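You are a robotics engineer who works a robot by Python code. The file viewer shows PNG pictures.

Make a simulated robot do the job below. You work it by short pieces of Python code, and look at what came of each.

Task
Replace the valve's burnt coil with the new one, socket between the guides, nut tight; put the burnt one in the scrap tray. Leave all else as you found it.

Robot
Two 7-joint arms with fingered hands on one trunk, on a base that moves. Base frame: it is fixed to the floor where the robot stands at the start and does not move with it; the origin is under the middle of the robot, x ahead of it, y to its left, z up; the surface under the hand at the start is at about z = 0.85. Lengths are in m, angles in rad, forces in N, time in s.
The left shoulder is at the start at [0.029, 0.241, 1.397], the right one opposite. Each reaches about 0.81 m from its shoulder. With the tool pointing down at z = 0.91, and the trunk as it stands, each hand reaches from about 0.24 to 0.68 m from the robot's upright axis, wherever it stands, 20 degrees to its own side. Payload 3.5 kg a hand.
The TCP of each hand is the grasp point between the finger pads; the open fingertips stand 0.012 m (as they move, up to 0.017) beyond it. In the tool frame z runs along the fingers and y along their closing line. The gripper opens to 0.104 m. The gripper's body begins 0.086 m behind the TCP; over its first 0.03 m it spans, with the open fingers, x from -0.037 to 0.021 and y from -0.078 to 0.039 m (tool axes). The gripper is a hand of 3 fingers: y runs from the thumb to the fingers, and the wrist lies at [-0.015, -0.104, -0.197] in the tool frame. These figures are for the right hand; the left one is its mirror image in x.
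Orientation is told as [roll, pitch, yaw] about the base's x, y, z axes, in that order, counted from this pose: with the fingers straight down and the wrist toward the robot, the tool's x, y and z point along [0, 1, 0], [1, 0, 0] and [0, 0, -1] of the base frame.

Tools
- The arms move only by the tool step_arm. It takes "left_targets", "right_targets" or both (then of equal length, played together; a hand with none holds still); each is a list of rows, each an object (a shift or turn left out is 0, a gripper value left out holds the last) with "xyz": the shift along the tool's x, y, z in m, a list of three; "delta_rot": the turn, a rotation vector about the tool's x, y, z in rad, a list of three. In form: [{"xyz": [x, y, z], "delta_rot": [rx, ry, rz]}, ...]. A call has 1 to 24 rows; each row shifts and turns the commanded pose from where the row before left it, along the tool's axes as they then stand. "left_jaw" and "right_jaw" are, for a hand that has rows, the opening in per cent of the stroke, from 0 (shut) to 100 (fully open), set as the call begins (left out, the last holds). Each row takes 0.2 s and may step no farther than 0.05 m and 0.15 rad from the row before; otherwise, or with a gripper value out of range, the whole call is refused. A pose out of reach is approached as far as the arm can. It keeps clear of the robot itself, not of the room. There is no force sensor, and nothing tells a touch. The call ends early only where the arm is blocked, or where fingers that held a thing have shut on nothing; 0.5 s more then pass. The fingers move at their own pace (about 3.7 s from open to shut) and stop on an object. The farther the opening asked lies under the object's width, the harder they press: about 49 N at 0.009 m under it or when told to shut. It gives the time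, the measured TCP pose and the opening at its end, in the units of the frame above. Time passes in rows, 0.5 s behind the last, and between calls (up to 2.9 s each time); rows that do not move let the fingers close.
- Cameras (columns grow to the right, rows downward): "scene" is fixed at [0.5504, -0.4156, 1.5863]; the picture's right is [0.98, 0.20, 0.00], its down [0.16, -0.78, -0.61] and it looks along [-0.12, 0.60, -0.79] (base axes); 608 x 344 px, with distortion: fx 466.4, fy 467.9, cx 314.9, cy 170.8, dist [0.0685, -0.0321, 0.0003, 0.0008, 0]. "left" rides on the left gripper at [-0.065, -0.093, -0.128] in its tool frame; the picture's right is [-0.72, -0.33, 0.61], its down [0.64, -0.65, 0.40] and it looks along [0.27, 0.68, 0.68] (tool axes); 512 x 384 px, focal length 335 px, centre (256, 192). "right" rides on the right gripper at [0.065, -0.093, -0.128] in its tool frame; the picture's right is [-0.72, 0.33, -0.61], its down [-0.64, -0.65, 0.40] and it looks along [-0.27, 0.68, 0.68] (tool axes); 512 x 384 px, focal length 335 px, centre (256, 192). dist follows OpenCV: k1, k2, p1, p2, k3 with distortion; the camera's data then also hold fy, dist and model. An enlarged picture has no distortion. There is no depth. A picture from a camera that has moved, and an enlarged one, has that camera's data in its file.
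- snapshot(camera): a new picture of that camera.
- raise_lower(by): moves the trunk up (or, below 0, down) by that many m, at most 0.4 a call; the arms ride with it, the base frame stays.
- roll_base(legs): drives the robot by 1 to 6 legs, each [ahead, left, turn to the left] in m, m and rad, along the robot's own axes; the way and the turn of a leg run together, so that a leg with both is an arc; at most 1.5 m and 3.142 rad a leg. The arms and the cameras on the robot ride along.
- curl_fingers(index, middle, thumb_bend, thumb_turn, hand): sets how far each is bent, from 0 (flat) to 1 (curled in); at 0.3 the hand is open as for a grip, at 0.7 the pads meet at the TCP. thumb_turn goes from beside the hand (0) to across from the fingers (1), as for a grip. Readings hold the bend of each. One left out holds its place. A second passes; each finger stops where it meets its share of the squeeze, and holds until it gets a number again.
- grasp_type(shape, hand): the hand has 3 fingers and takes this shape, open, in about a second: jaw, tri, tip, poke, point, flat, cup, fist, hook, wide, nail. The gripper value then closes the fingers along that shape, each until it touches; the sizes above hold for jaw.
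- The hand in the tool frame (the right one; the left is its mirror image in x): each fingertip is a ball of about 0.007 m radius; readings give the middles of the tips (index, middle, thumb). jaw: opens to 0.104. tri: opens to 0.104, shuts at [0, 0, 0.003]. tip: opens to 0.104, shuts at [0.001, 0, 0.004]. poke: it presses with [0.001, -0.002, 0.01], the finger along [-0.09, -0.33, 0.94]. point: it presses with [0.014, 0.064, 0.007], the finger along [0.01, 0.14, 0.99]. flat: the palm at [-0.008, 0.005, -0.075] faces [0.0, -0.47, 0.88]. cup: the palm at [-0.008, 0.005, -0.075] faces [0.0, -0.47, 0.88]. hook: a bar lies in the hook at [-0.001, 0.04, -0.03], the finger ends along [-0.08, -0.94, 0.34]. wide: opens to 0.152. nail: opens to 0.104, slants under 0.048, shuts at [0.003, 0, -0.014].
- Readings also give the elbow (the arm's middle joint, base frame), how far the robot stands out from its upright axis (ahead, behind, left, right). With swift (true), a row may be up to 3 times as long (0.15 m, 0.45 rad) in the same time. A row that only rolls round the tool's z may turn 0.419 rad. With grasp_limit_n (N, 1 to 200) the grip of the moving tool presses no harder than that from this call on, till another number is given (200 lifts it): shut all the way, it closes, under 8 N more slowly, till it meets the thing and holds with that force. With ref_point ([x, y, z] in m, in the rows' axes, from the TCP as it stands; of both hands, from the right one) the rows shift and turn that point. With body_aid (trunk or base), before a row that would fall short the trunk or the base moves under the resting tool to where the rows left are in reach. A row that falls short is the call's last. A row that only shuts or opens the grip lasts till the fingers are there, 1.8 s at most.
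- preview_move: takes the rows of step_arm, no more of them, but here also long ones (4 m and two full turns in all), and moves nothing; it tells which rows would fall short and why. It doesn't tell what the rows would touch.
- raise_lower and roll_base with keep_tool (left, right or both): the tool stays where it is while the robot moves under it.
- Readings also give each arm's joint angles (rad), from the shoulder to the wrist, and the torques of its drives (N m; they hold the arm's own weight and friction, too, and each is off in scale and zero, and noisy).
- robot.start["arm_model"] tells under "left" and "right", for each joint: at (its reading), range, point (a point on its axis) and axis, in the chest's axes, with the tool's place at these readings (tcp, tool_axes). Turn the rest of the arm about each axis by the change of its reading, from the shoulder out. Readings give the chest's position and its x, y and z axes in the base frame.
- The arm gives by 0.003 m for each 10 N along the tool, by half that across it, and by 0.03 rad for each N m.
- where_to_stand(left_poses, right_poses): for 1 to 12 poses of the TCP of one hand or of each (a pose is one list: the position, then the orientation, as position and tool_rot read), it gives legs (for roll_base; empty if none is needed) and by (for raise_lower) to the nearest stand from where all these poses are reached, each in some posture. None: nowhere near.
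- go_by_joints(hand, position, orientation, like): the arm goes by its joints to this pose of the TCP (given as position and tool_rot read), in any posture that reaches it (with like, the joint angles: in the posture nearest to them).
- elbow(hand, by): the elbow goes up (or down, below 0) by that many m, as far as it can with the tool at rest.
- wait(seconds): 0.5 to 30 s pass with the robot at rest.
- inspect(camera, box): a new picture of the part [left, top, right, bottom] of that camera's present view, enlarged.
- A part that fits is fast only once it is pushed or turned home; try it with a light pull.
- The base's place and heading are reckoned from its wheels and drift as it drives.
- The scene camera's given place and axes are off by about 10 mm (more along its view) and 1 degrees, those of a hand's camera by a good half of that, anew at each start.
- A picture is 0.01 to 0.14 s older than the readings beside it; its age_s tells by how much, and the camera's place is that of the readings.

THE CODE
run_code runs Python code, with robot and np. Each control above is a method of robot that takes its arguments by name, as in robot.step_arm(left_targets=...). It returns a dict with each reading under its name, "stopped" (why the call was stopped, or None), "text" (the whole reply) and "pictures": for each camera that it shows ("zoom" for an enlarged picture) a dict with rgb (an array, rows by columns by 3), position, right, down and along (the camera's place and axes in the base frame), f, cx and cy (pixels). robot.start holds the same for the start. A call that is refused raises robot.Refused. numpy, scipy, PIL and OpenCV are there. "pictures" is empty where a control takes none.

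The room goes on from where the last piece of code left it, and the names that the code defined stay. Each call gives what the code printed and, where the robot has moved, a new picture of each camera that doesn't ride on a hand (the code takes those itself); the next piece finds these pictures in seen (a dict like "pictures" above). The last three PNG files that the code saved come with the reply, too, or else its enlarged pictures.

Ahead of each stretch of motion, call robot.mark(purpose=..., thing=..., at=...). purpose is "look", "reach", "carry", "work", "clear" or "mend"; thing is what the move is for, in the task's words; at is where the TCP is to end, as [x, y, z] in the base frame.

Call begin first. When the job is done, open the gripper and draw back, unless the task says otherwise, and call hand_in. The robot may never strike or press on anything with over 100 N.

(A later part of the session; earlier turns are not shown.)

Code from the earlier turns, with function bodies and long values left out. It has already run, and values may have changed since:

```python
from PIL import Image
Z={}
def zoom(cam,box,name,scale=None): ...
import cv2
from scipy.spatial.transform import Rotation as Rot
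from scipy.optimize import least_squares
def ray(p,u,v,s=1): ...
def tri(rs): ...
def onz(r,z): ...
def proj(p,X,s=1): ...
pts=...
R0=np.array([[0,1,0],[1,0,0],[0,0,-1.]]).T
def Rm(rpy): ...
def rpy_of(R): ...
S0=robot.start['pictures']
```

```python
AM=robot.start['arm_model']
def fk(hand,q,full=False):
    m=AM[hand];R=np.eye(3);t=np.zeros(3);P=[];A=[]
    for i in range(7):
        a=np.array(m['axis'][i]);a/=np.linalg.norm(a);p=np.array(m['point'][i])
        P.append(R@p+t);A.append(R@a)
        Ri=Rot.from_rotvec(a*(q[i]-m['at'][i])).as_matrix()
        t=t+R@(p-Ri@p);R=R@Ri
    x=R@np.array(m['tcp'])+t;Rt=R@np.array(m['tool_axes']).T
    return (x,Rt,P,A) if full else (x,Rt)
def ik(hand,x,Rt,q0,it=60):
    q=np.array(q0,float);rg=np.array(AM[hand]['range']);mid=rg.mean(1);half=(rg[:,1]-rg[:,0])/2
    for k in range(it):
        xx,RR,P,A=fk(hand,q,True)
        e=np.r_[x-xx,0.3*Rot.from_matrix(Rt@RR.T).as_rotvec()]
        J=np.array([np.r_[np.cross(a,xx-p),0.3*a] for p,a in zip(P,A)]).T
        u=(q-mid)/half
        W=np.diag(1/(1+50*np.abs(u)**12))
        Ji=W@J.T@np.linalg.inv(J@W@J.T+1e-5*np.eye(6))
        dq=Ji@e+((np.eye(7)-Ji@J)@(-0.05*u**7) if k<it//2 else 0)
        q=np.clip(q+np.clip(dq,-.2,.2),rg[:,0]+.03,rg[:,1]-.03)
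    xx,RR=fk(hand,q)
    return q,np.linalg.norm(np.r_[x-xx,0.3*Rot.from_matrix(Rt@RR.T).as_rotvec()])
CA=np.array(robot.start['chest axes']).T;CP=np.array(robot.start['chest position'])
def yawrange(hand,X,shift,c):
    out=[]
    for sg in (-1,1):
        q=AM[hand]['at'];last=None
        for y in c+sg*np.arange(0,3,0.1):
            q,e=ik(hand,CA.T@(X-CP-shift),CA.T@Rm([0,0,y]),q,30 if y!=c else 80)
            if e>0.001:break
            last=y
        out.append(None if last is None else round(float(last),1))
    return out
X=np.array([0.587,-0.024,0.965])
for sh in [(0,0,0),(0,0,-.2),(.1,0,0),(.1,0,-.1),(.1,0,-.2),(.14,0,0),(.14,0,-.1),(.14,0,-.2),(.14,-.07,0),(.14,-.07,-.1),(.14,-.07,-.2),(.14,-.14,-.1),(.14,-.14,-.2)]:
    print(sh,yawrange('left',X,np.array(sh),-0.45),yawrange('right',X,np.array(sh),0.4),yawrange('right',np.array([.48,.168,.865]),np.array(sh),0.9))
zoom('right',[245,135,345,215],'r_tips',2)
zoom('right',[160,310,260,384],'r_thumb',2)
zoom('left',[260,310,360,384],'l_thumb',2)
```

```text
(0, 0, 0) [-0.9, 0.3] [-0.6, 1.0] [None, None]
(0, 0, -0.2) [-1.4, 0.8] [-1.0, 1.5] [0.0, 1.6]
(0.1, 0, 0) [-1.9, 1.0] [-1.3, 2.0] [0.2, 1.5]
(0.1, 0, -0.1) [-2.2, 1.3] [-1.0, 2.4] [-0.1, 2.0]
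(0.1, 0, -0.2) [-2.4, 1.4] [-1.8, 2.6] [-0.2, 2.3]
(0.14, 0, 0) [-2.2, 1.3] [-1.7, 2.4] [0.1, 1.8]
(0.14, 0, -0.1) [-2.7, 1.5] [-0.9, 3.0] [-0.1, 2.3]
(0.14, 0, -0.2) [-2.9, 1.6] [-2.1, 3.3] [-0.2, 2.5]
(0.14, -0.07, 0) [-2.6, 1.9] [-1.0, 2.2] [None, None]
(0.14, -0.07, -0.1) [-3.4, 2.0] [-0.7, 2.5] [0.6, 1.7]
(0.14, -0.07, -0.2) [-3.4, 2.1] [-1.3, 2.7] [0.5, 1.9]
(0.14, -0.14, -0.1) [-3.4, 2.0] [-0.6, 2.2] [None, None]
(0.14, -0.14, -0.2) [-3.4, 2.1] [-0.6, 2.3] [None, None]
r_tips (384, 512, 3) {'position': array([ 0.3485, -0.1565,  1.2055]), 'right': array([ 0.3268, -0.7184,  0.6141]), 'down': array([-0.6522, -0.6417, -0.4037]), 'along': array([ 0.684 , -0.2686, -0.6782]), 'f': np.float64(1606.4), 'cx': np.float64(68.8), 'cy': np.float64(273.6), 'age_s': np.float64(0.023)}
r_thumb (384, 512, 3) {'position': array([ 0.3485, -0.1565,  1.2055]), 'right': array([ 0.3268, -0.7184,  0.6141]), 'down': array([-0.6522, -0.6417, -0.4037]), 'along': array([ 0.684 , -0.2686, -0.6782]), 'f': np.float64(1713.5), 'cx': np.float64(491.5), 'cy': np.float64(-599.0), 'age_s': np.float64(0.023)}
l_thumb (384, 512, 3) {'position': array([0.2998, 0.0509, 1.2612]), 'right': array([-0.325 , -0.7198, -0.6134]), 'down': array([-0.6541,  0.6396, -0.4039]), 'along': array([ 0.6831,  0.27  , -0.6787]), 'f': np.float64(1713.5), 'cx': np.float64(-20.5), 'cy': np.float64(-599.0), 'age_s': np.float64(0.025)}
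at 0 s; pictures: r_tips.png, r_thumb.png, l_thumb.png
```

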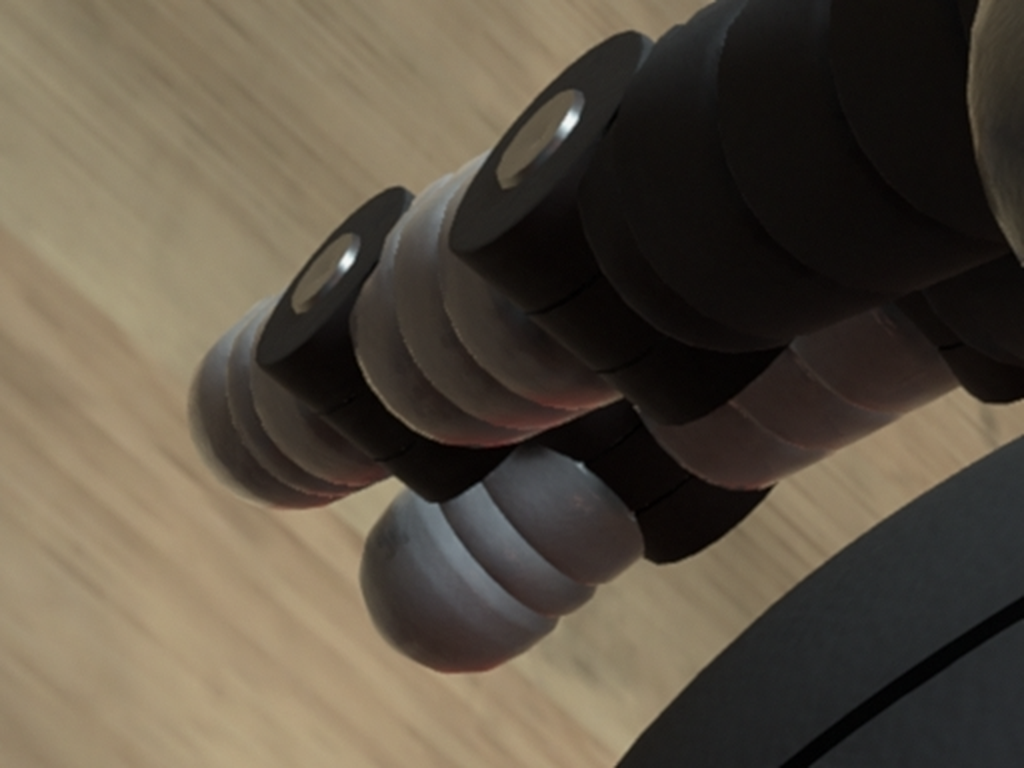

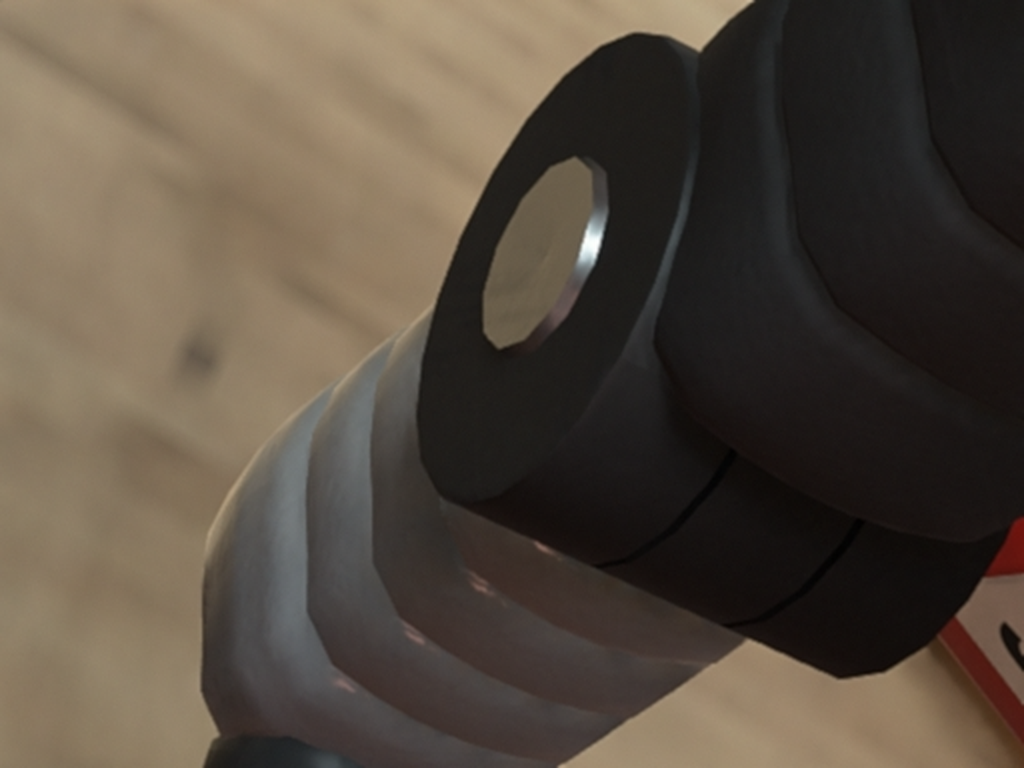

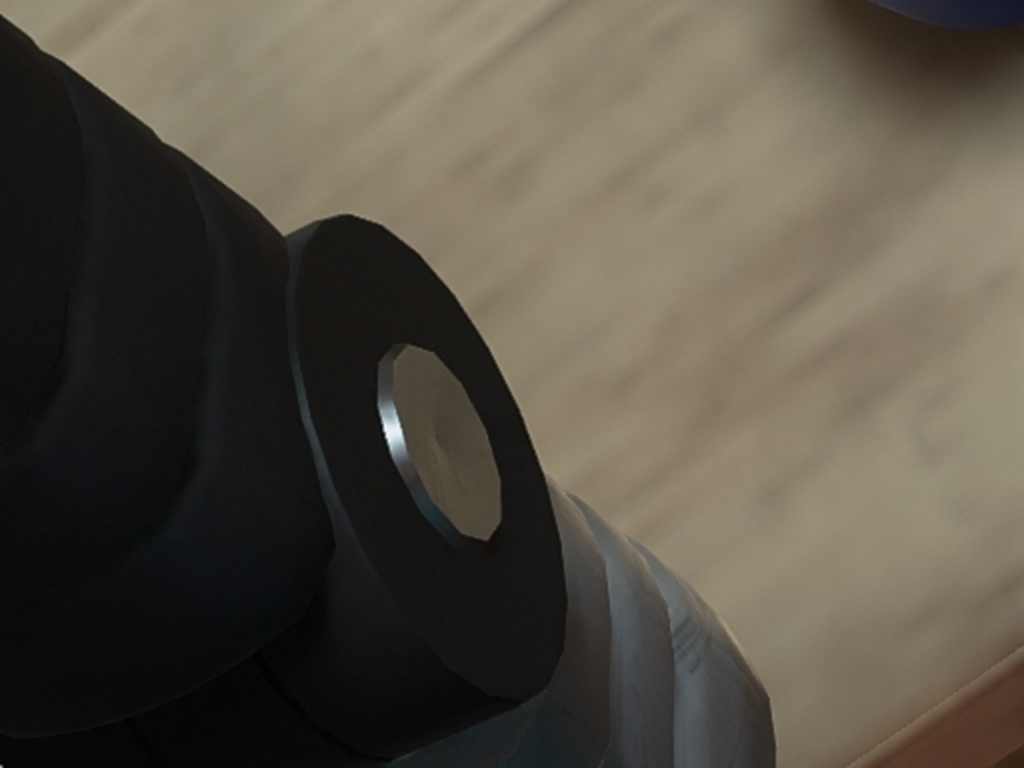

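```python
OBS=[]  # (pic,u,v,point,sigma_px)
for k,v in pts.items():
    for n,u,w in v: OBS.append((n,u,w,k,2.5 if 'sock' in k else 1.5))
more={
 'blk_fr':[('s_all',458,438),('l_all',951,164),('r_all',443,474)],
 'blk_br':[('s_all',753,481),('l_all',693,34),('r_all',686,240)],
 'blk_fl':[('s_all',509,36),('l_all',466,566)],
 'blk_bl':[('s_all',771,69),('l_all',296,395)],
 'pl_fr':[('s_all',395,589),('r_all',447,724)],
 'pl_br':[('s_all',790,649),('l_all',762,52),('r_all',742,389)],
 'pl_fl':[('s_all',470,45),('l_all',484,735)],
 'pl_bl':[('s_all',805,87),('l_all',270,490)],
 'spot1':[('s_all',383,389),('l_all',931,449),('r_all',85,572)],
 'spot2':[('s_all',833,448),('r_all',842,75)],
}
for k,v in more.items():
    for n,u,w in v: OBS.append((n,u,w,k,1.5))
KNOWN={}
def tips_of(r,hand): 
    return np.array(r[hand+'_position'])+np.array(r[hand+'_fingertips'])@Rm(r[hand+'_tool_rot']).T
for h in ('left','right'):
    for nm,X in zip(('i','m','t'),tips_of(robot.start,h)): KNOWN[h[0]+nm+'0']=(X,0)
OBS+=[('l_tips',657,400,'li0',12),('l_tips',503,543,'lm0',12),('s_ltips',229,477,'lt0',8),('s_ltips',859,575,'li0',8),('s_rtips',620,512,'rm0',10),
      ('r_tips',292,405,'ri0',13),('r_tips',463,571,'rm0',13)]
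EPOCH={}  # picture -> epoch (default 0)
LEVEL=[['blk_fr','blk_br','blk_fl','blk_bl','guideR_bot_front_out','guideL_bot_front_out'],['pl_fr','pl_br','pl_fl','pl_bl'],['spot1','spot2','new_sock_bot_R']]
def corr(p,c):
    A=np.array([p['right'],p['down'],p['along']]).T
    B=A@Rot.from_rotvec(c[:3]).as_matrix()
    q=dict(p);q['position']=np.array(p['position'])+A@c[3:];q['right'],q['down'],q['along']=B.T
    return q
def odo_pic(p,o):
    Rz=Rot.from_rotvec([0,0,o[2]]).as_matrix();q=dict(p)
    q['position']=Rz@p['position']+[o[0],o[1],0]
    for k in('right','down','along'):q[k]=Rz@p[k]
    return q
CUR=0;CAM={};PT={};VIEW={}
def bundle(verbose=True):
    global CAM,PT,ODO,VC
    names=sorted({o[3] for o in OBS if o[3] not in KNOWN})
    X0=[]
    for n in names:
        rs=[ray(Z[o[0]],o[1],o[2],2) for o in OBS if o[3]==n]
        X0.append(PT[n] if n in PT else (tri(rs)[0] if len(rs)>1 else onz(rs[0],0.85)))
    views=sorted({(o[0][0],VIEW.get(o[0],0)) for o in OBS if o[0][0]!='s'})
    nv=len(views)
    x0=np.r_[np.zeros(21+6*nv),np.ravel(X0)]
    def res(x):
        C={'s':x[:6],'l':x[6:12],'r':x[12:18]};od=x[18:21];V=dict(zip(views,x[21:21+6*nv].reshape(-1,6)))
        P=dict(zip(names,x[21+6*nv:].reshape(-1,3)));out=[];cache={}
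        for n,u,v,k,s in OBS:
            if n not in cache:
                p=corr(Z[n],C[n[0]])
                if n[0]!='s':
                    p=corr(p,V[(n[0],VIEW.get(n,0))])
                    if EPOCH.get(n,0)!=CUR:p=odo_pic(p,od)
                cache[n]=p
            if k in KNOWN:
                X,e=KNOWN[k]
                if e!=CUR:X=Rot.from_rotvec([0,0,od[2]]).apply(X)+[od[0],od[1],0]
            else:X=P[k]
            out+=list((proj(cache[n],X,2)[0]-[u,v])/s)
        for L in LEVEL:
            zs=np.array([P[k][2] for k in L]);out+=list((zs-zs.mean())/0.0004)
        out+=list(C['s']/[.012,.012,.012,.007,.007,.012])
        for c in 'lr':out+=list(C[c]/[.007,.007,.007,.004,.004,.006])
        out+=list(od/[.004,.004,.006])
        for v in V.values():out+=list(v/[.0012,.0012,.0012,.0004,.0004,.0004])
        return np.array(out)
    s=least_squares(res,x0,x_scale=0.01)
    cov=np.linalg.inv(s.jac.T@s.jac);sd=np.sqrt(np.diag(cov))
    x=s.x;CAM={'s':x[:6],'l':x[6:12],'r':x[12:18]};ODO=x[18:21];PT=dict(zip(names,x[21+6*nv:].reshape(-1,3)))
    VC=dict(zip(views,x[21:21+6*nv].reshape(-1,6)))
    print('cost',s.cost,'n',len(s.fun),CAM,'odo',ODO)
    for i,o in enumerate(OBS):
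        if np.abs(s.fun[2*i:2*i+2]).max()>1.8:print('  res',o,s.fun[2*i:2*i+2])
    if verbose:
        for n,e in zip(names,sd[21+6*nv:].reshape(-1,3)):print(n,PT[n],e)
bundle()
```

```text
cost 4616.6695468857215 n 170 {'s': array([ 0.0659, -0.1809,  0.0973,  0.0895,  0.0435,  0.0217]), 'l': array([-0.0571,  0.1088,  0.0066, -0.0236, -0.021 , -0.0032]), 'r': array([-0.1054, -0.1018, -0.0343,  0.0196, -0.0213, -0.0011])} odo [0. 0. 0.]
  res ('l_valve', 325, 182, 'nut', 1.5) [0.6505 2.8362]
  res ('r_valve', 477, 120, 'nut', 1.5) [ 2.5093 -2.4385]
  res ('r_valve', 365, 575, 'guideR_top_back_out', 1.5) [1.9252 0.0904]
  res ('l_valve', 771, 526, 'guideR_bot_front_out', 1.5) [-0.8027  2.2051]
  res ('l_valve', 520, 602, 'guideL_top_front_out', 1.5) [ 1.1146 -3.5389]
  res ('r_valve', 35, 417, 'guideL_top_front_out', 1.5) [-4.7335 -1.5155]
  res ('s_valve', 337, 259, 'guideL_top_front_out', 1.5) [2.1657 4.2529]
  res ('r_valve', 114, 379, 'sock_top_L', 2.5) [-2.4856 -0.8852]
  res ('s_new', 621, 245, 'new_top', 1.5) [-3.8149  3.6837]
  res ('l_new', 322, 326, 'new_top', 1.5) [-3.2937 -0.6252]
  res ('s_new', 408, 558, 'new_sock_bot_R', 2.5) [ -4.0838 -10.5665]
  res ('l_new', 864, 484, 'new_sock_bot_R', 2.5) [ 2.2545 -4.87  ]
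  res ('l_all', 951, 164, 'blk_fr', 1.5) [-4.3065  5.2105]
  res ('r_all', 443, 474, 'blk_fr', 1.5) [3.8013 3.9225]
  res ('s_all', 753, 481, 'blk_br', 1.5) [-10.5906  -6.4557]
  res ('l_all', 693, 34, 'blk_br', 1.5) [2.2769 3.4097]
  res ('r_all', 686, 240, 'blk_br', 1.5) [11.1302 -7.3318]
  res ('s_all', 509, 36, 'blk_fl', 1.5) [3.3196 4.6207]
  res ('l_all', 466, 566, 'blk_fl', 1.5) [0.0752 3.9756]
  res ('s_all', 771, 69, 'blk_bl', 1.5) [-3.4616 -4.0114]
  res ('l_all', 296, 395, 'blk_bl', 1.5) [-0.818  -5.0014]
  res ('s_all', 395, 589, 'pl_fr', 1.5) [ 3.4397 -2.3594]
  res ('r_all', 447, 724, 'pl_fr', 1.5) [0.1684 2.8089]
  res ('s_all', 790, 649, 'pl_br', 1.5) [-8.9448 -7.7175]
  res ('l_all', 762, 52, 'pl_br', 1.5) [1.8707 6.1372]
  res ('r_all', 742, 389, 'pl_br', 1.5) [14.2606 -5.6891]
  res ('s_all', 470, 45, 'pl_fl', 1.5) [ 6.7805 10.8009]
  res ('l_all', 484, 735, 'pl_fl', 1.5) [-0.9891  8.3532]
  res ('s_all', 383, 389, 'spot1', 1.5) [-12.5935 -18.8465]
  res ('l_all', 931, 449, 'spot1', 1.5) [ 12.5396 -19.2711]
  res ('r_all', 85, 572, 'spot1', 1.5) [ -1.7777 -11.7214]
  res ('s_all', 833, 448, 'spot2', 1.5) [33.8524 14.7815]
  res ('r_all', 842, 75, 'spot2', 1.5) [-31.0468  21.8116]
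  res ('l_tips', 657, 400, 'li0', 12) [-4.22    3.3499]
  res ('l_tips', 503, 543, 'lm0', 12) [-5.1548  3.5003]
  res ('s_ltips', 229, 477, 'lt0', 8) [ 4.2353 11.5213]
  res ('r_tips', 292, 405, 'ri0', 13) [4.2932 0.4067]
  res ('r_tips', 463, 571, 'rm0', 13) [4.5815 0.3531]
blk_bl [0.5746 0.0385 0.9239] [0.0011 0.0009 0.0015]
blk_br [ 0.5805 -0.1096  0.9218] [0.001  0.0007 0.0015]
blk_fl [0.4896 0.0374 0.9272] [0.0009 0.0008 0.0014]
blk_fr [ 0.4971 -0.1122  0.9272] [0.0008 0.0006 0.0014]
guideL_bot_front_out [ 0.5015 -0.0208  0.9263] [0.0008 0.0007 0.0014]
guideL_top_front_out [ 0.5047 -0.0206  0.9516] [0.0008 0.0006 0.0013]
guideR_bot_front_out [ 0.5023 -0.0545  0.9272] [0.0008 0.0006 0.0014]
guideR_top_back_out [ 0.5177 -0.0539  0.9494] [0.0008 0.0006 0.0013]
guideR_top_front_out [ 0.5064 -0.0544  0.951 ] [0.0008 0.0006 0.0013]
new_sock_bot_R [0.3982 0.0999 0.9068] [0.0009 0.001  0.0017]
new_sock_top_L [0.392  0.1187 0.9257] [0.0009 0.001  0.0018]
new_sock_top_R [0.4022 0.1031 0.9228] [0.0009 0.001  0.0017]
new_top [0.43   0.1309 0.9363] [0.0009 0.001  0.0016]
nut [ 0.5522 -0.0353  0.9886] [0.0008 0.0006 0.0011]
pl_bl [0.5835 0.0654 0.8746] [0.0013 0.0011 0.0018]
pl_br [ 0.5927 -0.1373  0.8718] [0.0012 0.0008 0.0019]
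pl_fl [0.4662 0.0647 0.8775] [0.001  0.001  0.0018]
pl_fr [ 0.4765 -0.1392  0.8749] [0.0009 0.0007 0.0018]
sock_top_L [ 0.5088 -0.0271  0.9633] [0.0008 0.0006 0.0012]
sock_top_R [ 0.5097 -0.0473  0.9631] [0.0008 0.0006 0.0012]
spot1 [ 0.4556 -0.0757  0.9002] [0.0008 0.0006 0.0016]
spot2 [ 0.6219 -0.1044  0.9233] [0.0012 0.0008 0.0016]
at 0 s; pictures: none, as the robot has not moved
```

```python
OBS=[o for o in OBS if o[3]!='spot2'];LEVEL[2]=['spot1','new_sock_bot_R'];PT={}
bundle()
```

```text
cost 19.433367821232917 n 165 {'s': array([-0.0036, -0.016 ,  0.0049, -0.005 , -0.0041, -0.0021]), 'l': array([ 0.0024,  0.0018, -0.0009, -0.004 , -0.0049, -0.0075]), 'r': array([ 0.0066,  0.0004,  0.0048,  0.001 ,  0.0031, -0.0076])} odo [-0. -0.  0.]
blk_bl [0.6199 0.0546 0.91  ] [0.0016 0.0011 0.0016]
blk_br [ 0.6254 -0.1045  0.9103] [0.0015 0.0008 0.0017]
blk_fl [0.5263 0.0502 0.9104] [0.0013 0.0009 0.0016]
blk_fr [ 0.5321 -0.1082  0.9105] [0.0012 0.0007 0.0016]
guideL_bot_front_out [ 0.5369 -0.0105  0.9105] [0.0012 0.0008 0.0016]
guideL_top_front_out [ 0.5365 -0.0107  0.9378] [0.0011 0.0007 0.0014]
guideR_bot_front_out [ 0.5384 -0.0465  0.9103] [0.0012 0.0007 0.0016]
guideR_top_back_out [ 0.5502 -0.0461  0.9375] [0.0011 0.0007 0.0014]
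guideR_top_front_out [ 0.538  -0.0467  0.9375] [0.0011 0.0007 0.0014]
new_sock_bot_R [0.4395 0.1251 0.8477] [0.0013 0.0013 0.0023]
new_sock_top_L [0.4284 0.1431 0.8758] [0.0013 0.0014 0.0023]
new_sock_top_R [0.4393 0.1249 0.8767] [0.0013 0.0013 0.0022]
new_top [0.4676 0.1552 0.897 ] [0.0013 0.0013 0.002 ]
nut [ 0.5782 -0.0271  0.9871] [0.0011 0.0007 0.0012]
pl_bl [0.64   0.086  0.8548] [0.002  0.0014 0.0021]
pl_br [ 0.6487 -0.134   0.8547] [0.0018 0.0009 0.0021]
pl_fl [0.5098 0.0803 0.8547] [0.0014 0.0012 0.0021]
pl_fr [ 0.5182 -0.1392  0.8545] [0.0013 0.0008 0.0021]
sock_top_L [ 0.5383 -0.0179  0.9517] [0.0011 0.0007 0.0014]
sock_top_R [ 0.5391 -0.0394  0.9517] [0.0011 0.0007 0.0014]
spot1 [ 0.5017 -0.0664  0.8478] [0.0013 0.0008 0.0022]
at 0 s; pictures: none, as the robot has not moved
```

```python
def cp(n): return corr(Z[n],CAM[n[0]])
def circ(c,r,n=90):
    a=np.linspace(0,2*np.pi,n);return np.c_[c[0]+r*np.cos(a),c[1]+r*np.sin(a),np.full(n,c[2])]
def overlay(n,curves,out=None,gamma=0.6,p=None):
    im=np.array(Image.fromarray(Z[n]['rgb']).resize((Z[n]['rgb'].shape[1]*2,Z[n]['rgb'].shape[0]*2),Image.LANCZOS))
    im=(255*(im/255.)**gamma).astype(np.uint8).copy()
    cols=[(0,255,0),(255,0,0),(0,255,255),(255,0,255),(255,255,0),(255,255,255)]
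    for i,c in enumerate(curves):
        for u,v in proj(p or cp(n),c,2):
            if abs(u)<5000 and abs(v)<5000: cv2.circle(im,(int(round(u)),int(round(v))),1 if len(np.atleast_2d(c))>8 else 4,cols[i%6],-1)
    Image.fromarray(im).save((out or n+'_o')+'.png')
N=PT['nut']
cs=[circ(N,0.0155),circ(N-[0,0,0.016],0.0165),circ(N-[0,0,0.0175],0.0245),circ(N-[0,0,0.065],0.0245),circ(N,0.0075)]
overlay('s_valve',cs);overlay('r_valve',cs)
M=PT['new_top']
overlay('l_new',[circ(M,0.0095),circ(M-[0,0,0.0015],0.0245),circ(M-[0,0,0.049],0.0245),circ(M-[0,0,0.0015],0.008)])
```

```text
at 0 s; pictures: s_valve_o.png, r_valve_o.png, l_new_o.png
```

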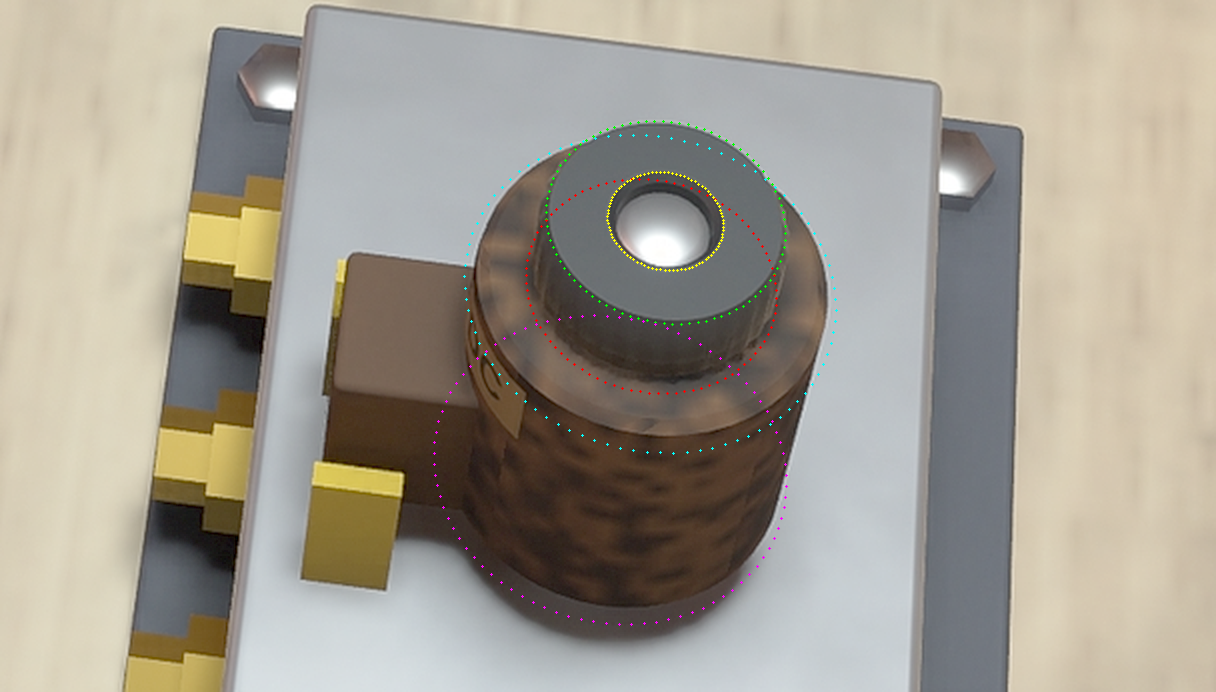

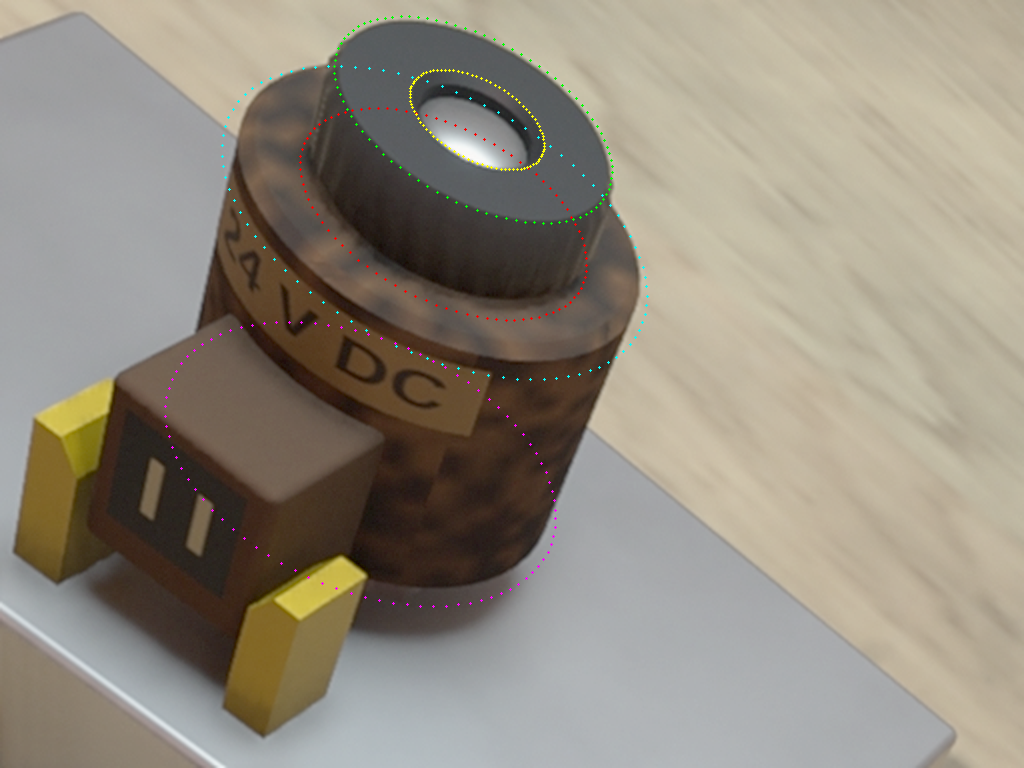

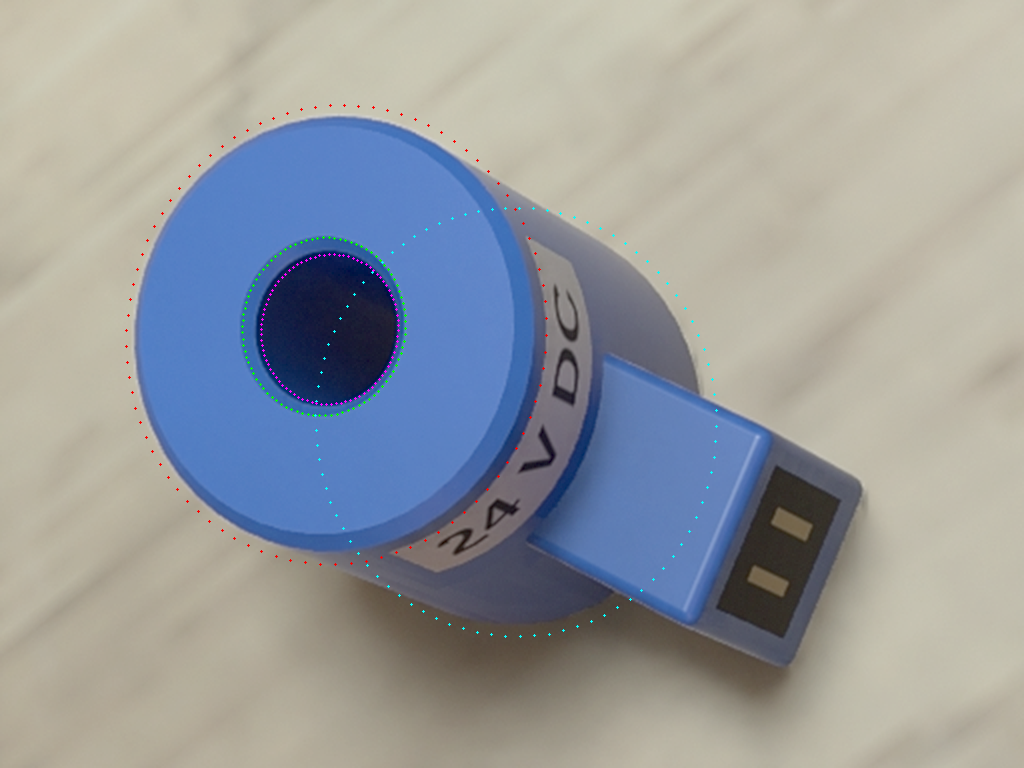

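```python
sc=corr(S0['scene'],CAM['s'])
for uv in [(271,300),(301,170),(336,27)]:
    print(uv,onz(ray(sc,*uv),0.848))
robot.mark(purpose='reach',thing='nut',at=[0.578,-0.027,0.984])
r=robot.roll_base(legs=[[0.14,0,0]])
print(r['text']); LAST=r
```

```text
(271, 300) [ 0.4021 -0.1381  0.848 ]
(301, 170) [0.3914 0.1337 0.848 ]
(336, 27) [0.3782 0.6045 0.848 ]
clock: 1.7
left_position: [0.5336, 0.1148, 1.1337]
left_tool_rot: [0.0, 0.003, 0.0]
left_opening: 0.1038
left_shape: jaw
left_bend: [0.3, 0.3, 0.3, 0.97]
left_fingertips: [[-0.0061, 0.0583, 0.002], [0.0118, 0.0596, 0.0037], [0.0001, -0.059, 0.0018]]
left_joint angles: [0.361, 0.098, -0.506, 2.302, -0.073, -1.984, 0.482]
left_joint torques: [7.78, -1.28, 1.43, 4.35, -0.12, 0.49, 0.11]
left_elbow: [0.2924, 0.2545, 1.1211]
right_position: [0.5811, -0.2222, 1.0763]
right_tool_rot: [-0.001, 0.002, -0.002]
right_opening: 0.1034
right_shape: jaw
right_bend: [0.3, 0.3, 0.3, 0.97]
right_fingertips: [[0.0057, 0.058, 0.0027], [-0.0116, 0.0591, 0.0043], [0.0005, -0.0596, 0.0021]]
right_joint angles: [0.232, 0.234, -0.168, 2.135, 0.138, -1.658, 0.265]
right_joint torques: [8.22, 1.74, 1.39, 4.21, -0.15, 0.57, 0.05]
right_elbow: [0.257, -0.3072, 1.1168]
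trunk travel left (down, up): [-0.492, 0.262]
robot x, y, heading: [0.1392, 0.0014, 0.003]
stands out: [0.518, 0.24, 0.324, 0.364]
chest position: [0.1503, -0.0005, 1.3981]
chest axes: [[0.9997, -0.0007, -0.026], [0.0007, 1.0, 0.0], [0.026, 0.0, 0.9997]]
at 2 s; pictures: scene
```

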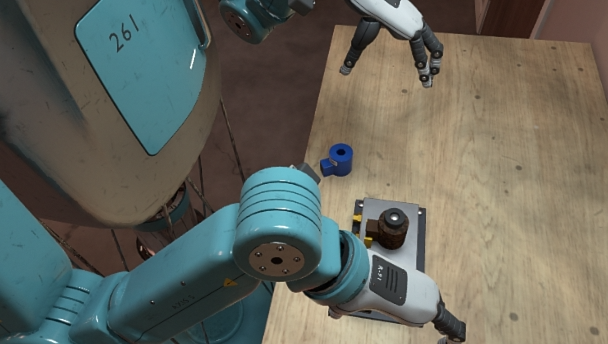

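```python
def pose(hand,r=None):
    r=r or LAST; return np.array(r[hand+'_position']),Rm(r[hand+'_tool_rot'])
def rows_from(P0,poses):
    rows=[];x,R=P0
    for x1,R1 in poses:
        rows.append({'xyz':(R.T@(x1-x)).tolist(),'delta_rot':Rot.from_matrix(R.T@R1).as_rotvec().tolist()});x,R=x1,R1
    return rows
def P(x,y,z,yaw,pitch=0,roll=0): return np.array([x,y,z]),Rm([roll,pitch,yaw])
for a,b in ((-2.2,1.2),(-2.0,1.0),(-1.8,0.8)):
    ps=[P(.578,-.027,1.04,a),P(.578,-.027,.984,a)]+[P(.578,-.027,.984,y) for y in np.linspace(a,b,11)[1:]]+[P(.578,-.027,.984,y) for y in np.linspace(b,a,11)[1:]]
    r=robot.preview_move(left_targets=rows_from(pose('left'),ps))
    print(a,b,r['text'])
print({k:v for k,v in r.items() if k!='text'})
for c in ('left','right'):
    s=robot.snapshot(camera=c);Z[c[0]+'_full1']=s['pictures'][c]
    Image.fromarray(s['pictures'][c]['rgb']).resize((1024,768),Image.LANCZOS).save(c+'.png')
```

```text
-2.2 1.2 every row is in reach
left fingertips at the last pose, as now bent (base frame): [[0.538, -0.07, 0.981], [0.551, -0.081, 0.98], [0.612, 0.021, 0.982]]
-2.0 1.0 every row is in reach
left fingertips at the last pose, as now bent (base frame): [[0.548, -0.077, 0.981], [0.563, -0.085, 0.98], [0.602, 0.027, 0.982]]
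-1.8 0.8 every row is in reach
left fingertips at the last pose, as now bent (base frame): [[0.558, -0.082, 0.981], [0.574, -0.087, 0.98], [0.591, 0.03, 0.982]]
{'stopped': None, 'every row is in reach': '', 'left fingertips at the last pose, as now bent (base frame)': [[0.558, -0.082, 0.981], [0.574, -0.087, 0.98], [0.591, 0.03, 0.982]], 'pictures': {}}
at 2 s; pictures: scene, left.png, right.png
```

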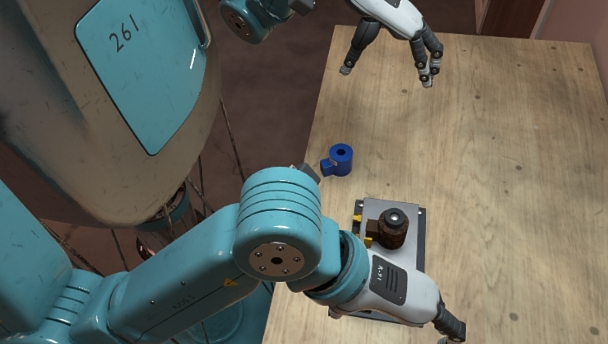

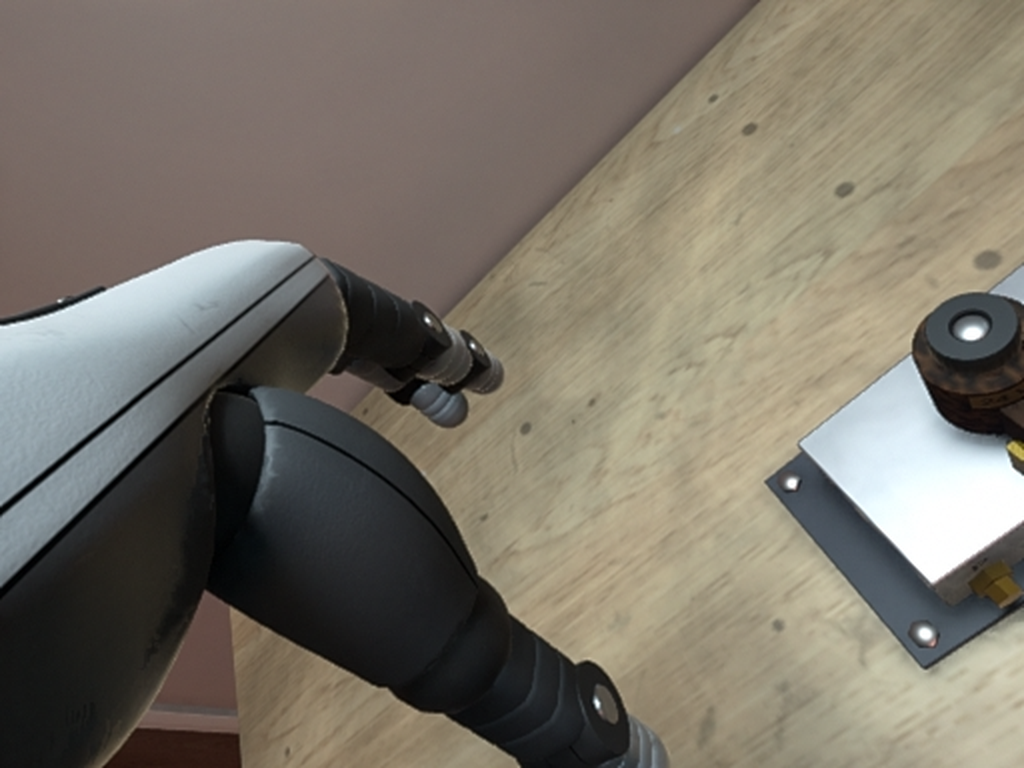

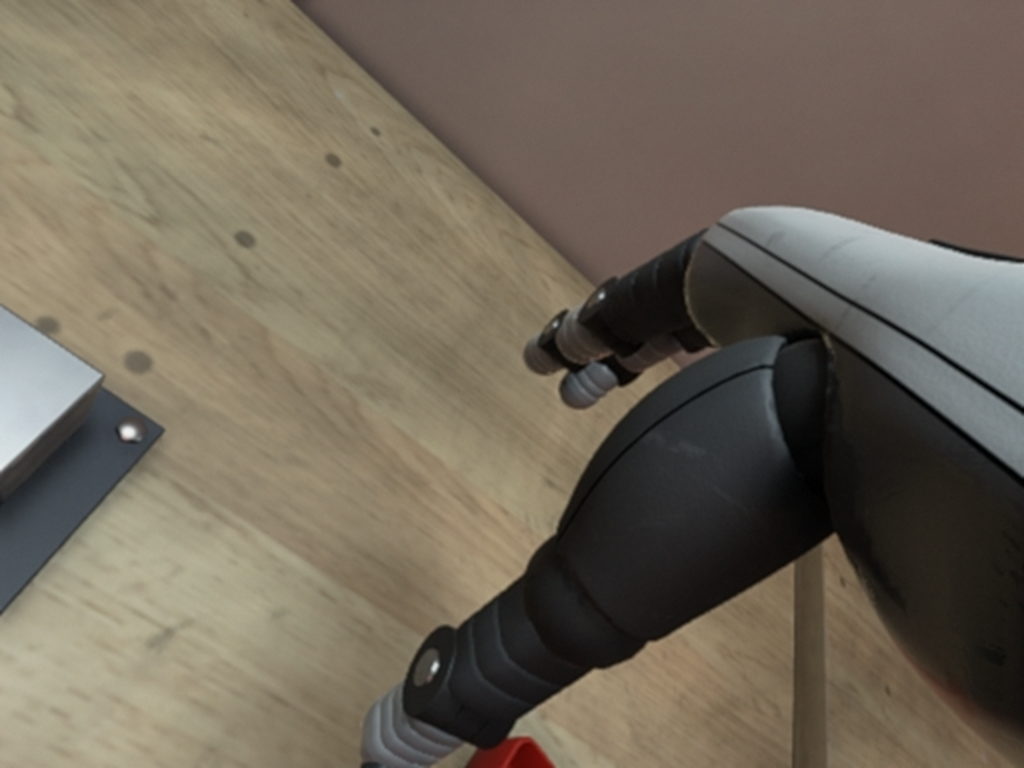

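```python
# pictures from here for the fit (robot at rest)
VIEWN=1
def zoomv(cam,box,name):
    z=robot.inspect(camera=cam,box=[int(b) for b in box]);p=z['pictures']['zoom'];Z[name]=p;EPOCH[name]=1;VIEW[name]=VIEWN
    im=Image.fromarray(p['rgb']);im.resize((im.width*2,im.height*2),Image.LANCZOS).save(name+'.png');return p
for n in ('l_full1','r_full1'):EPOCH[n]=1;VIEW[n]=1
zoomv('left',[370,135,512,345],'l_v1')
CMD={h:pose(h) for h in('left','right')}
def prof(n,ramp=2):
    w=np.array([min(1,(i+1)/(ramp+1),(n-i)/(ramp+1)) for i in range(n)]);return np.cumsum(w)/w.sum()
def path(P0,wps,n=None,vmax=0.04,wmax=0.145,ramp=1,smooth=0.0):
    # waypoints -> poses, corners rounded by 'smooth' (in rows)
    W=[P0]+list(wps)
    V=np.array([np.r_[x,rpy_of(R)] for x,R in W]);V[:,5]=np.unwrap(V[:,5])
    d=np.maximum(np.maximum(np.linalg.norm(np.diff(V[:,:3],axis=0),axis=1)/vmax,np.linalg.norm(np.diff(V[:,3:],axis=0),axis=1)/wmax),1e-6)
    s=np.r_[0,np.cumsum(d)]
    if n is None:
        n=1
        while np.max(np.diff(np.r_[0,prof(n,ramp)]))*s[-1]>1.0001:n+=1
    out=[]
    for t in prof(n,ramp)*s[-1]:
        h=min(smooth,t,s[-1]-t);ts=t+np.linspace(-h,h,9)
        v=np.array([np.interp(ts,s,V[:,j]).mean() for j in range(6)])
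        out.append((v[:3],Rm(v[3:])))
    return out
def brief(r,hands=('left','right')):
    print('t',r.get('clock'),'stopped',r['stopped'],'chest',r.get('chest position'))
    for h in hands:
        print(' ',h,'pos',r[h+'_position'],'rot',r[h+'_tool_rot'],'cmd',CMD[h][0],rpy_of(CMD[h][1]),'open',r[h+'_opening'])
        print('    tips',r[h+'_fingertips'],'q',r[h+'_joint angles'],'tau',r[h+'_joint torques'])
LOG=[]
def play(left=None,right=None,quiet=False,**kw):
    global LAST,VIEWN
    a={}
    for h,ps in(('left',left),('right',right)):
        if ps is not None:a[h+'_targets']=rows_from(CMD[h],ps)
    r=robot.step_arm(**a,**kw);LAST=r;VIEWN+=1;LOG.append({k:v for k,v in r.items() if k!='pictures'})
    hs=[]
    for h,ps in(('left',left),('right',right)):
        if ps is not None:
            CMD[h]=ps[-1] if not r['stopped'] else pose(h);hs.append(h)
    if r['stopped']:print(r['text'])
    if not quiet:brief(r,hs)
    return r
L=path(CMD['left'],[P(.577,-.026,1.022,-2.1)]);Rr=path(CMD['right'],[P(.56,-.29,1.07,1.0)],n=len(L))
print(len(L),robot.preview_move(left_targets=rows_from(CMD['left'],L),right_targets=rows_from(CMD['right'],Rr))['text'])
robot.mark(purpose='reach',thing='nut',at=[0.578,-0.027,0.984])
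r=play(L,Rr,left_jaw=48,right_jaw=70)
def look(cam,X,half,name):
    s=robot.snapshot(camera=cam);p=corr(s['pictures'][cam],CAM[cam[0]])
    Z[cam[0]+'_full']=s['pictures'][cam]
    u,v=proj(p,X)[0];H,W=p['rgb'].shape[:2];hw=half*W/H
    u=np.clip(u,hw,W-hw);v=np.clip(v,half,H-half)
    return zoomv(cam,[u-hw,v-half,u+hw,v+half],name)
look('left',N-[0,0,.02],115,'l_v2')
look('right',N-[0,0,.04],80,'r_v2')
```

```text
16 every row is in reach
left fingertips at the last pose, as now bent (base frame): [[0.542, -0.073, 1.02], [0.556, -0.083, 1.019], [0.606, 0.025, 1.021]]
right fingertips at the last pose, as now bent (base frame): [[0.585, -0.238, 1.069], [0.6, -0.247, 1.068], [0.527, -0.34, 1.069]]
t 5.3 stopped None chest [0.1485, -0.0013, 1.3976]
  left pos [0.5751, -0.0255, 1.0241] rot [0.0, -0.001, -2.102] cmd [ 0.577 -0.026  1.022] [ 0.   0.  -2.1] open 0.0499
    tips [[-0.005, 0.0311, 0.0035], [0.0108, 0.0321, 0.0045], [-0.0005, -0.0323, 0.0029]] q [0.904, -0.005, -0.829, 0.991, 1.244, -1.557, -1.405] tau [12.47, -2.09, 3.12, 5.0, 0.5, 0.02, 0.17]
  right pos [0.5582, -0.2893, 1.0708] rot [0.001, 0.0, 1.002] cmd [ 0.56 -0.29  1.07] [0. 0. 1.] open 0.0733
    tips [[0.0059, 0.0434, 0.0038], [-0.011, 0.0435, 0.0044], [0.0003, -0.0455, 0.0034]] q [0.276, 0.602, 0.0, 1.838, 1.124, -1.569, -0.723] tau [8.71, 6.23, 2.94, 3.3, 0.4, 0.35, 0.1]
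at 5 s; pictures: scene, l_v1.png, l_v2.png, r_v2.png
```

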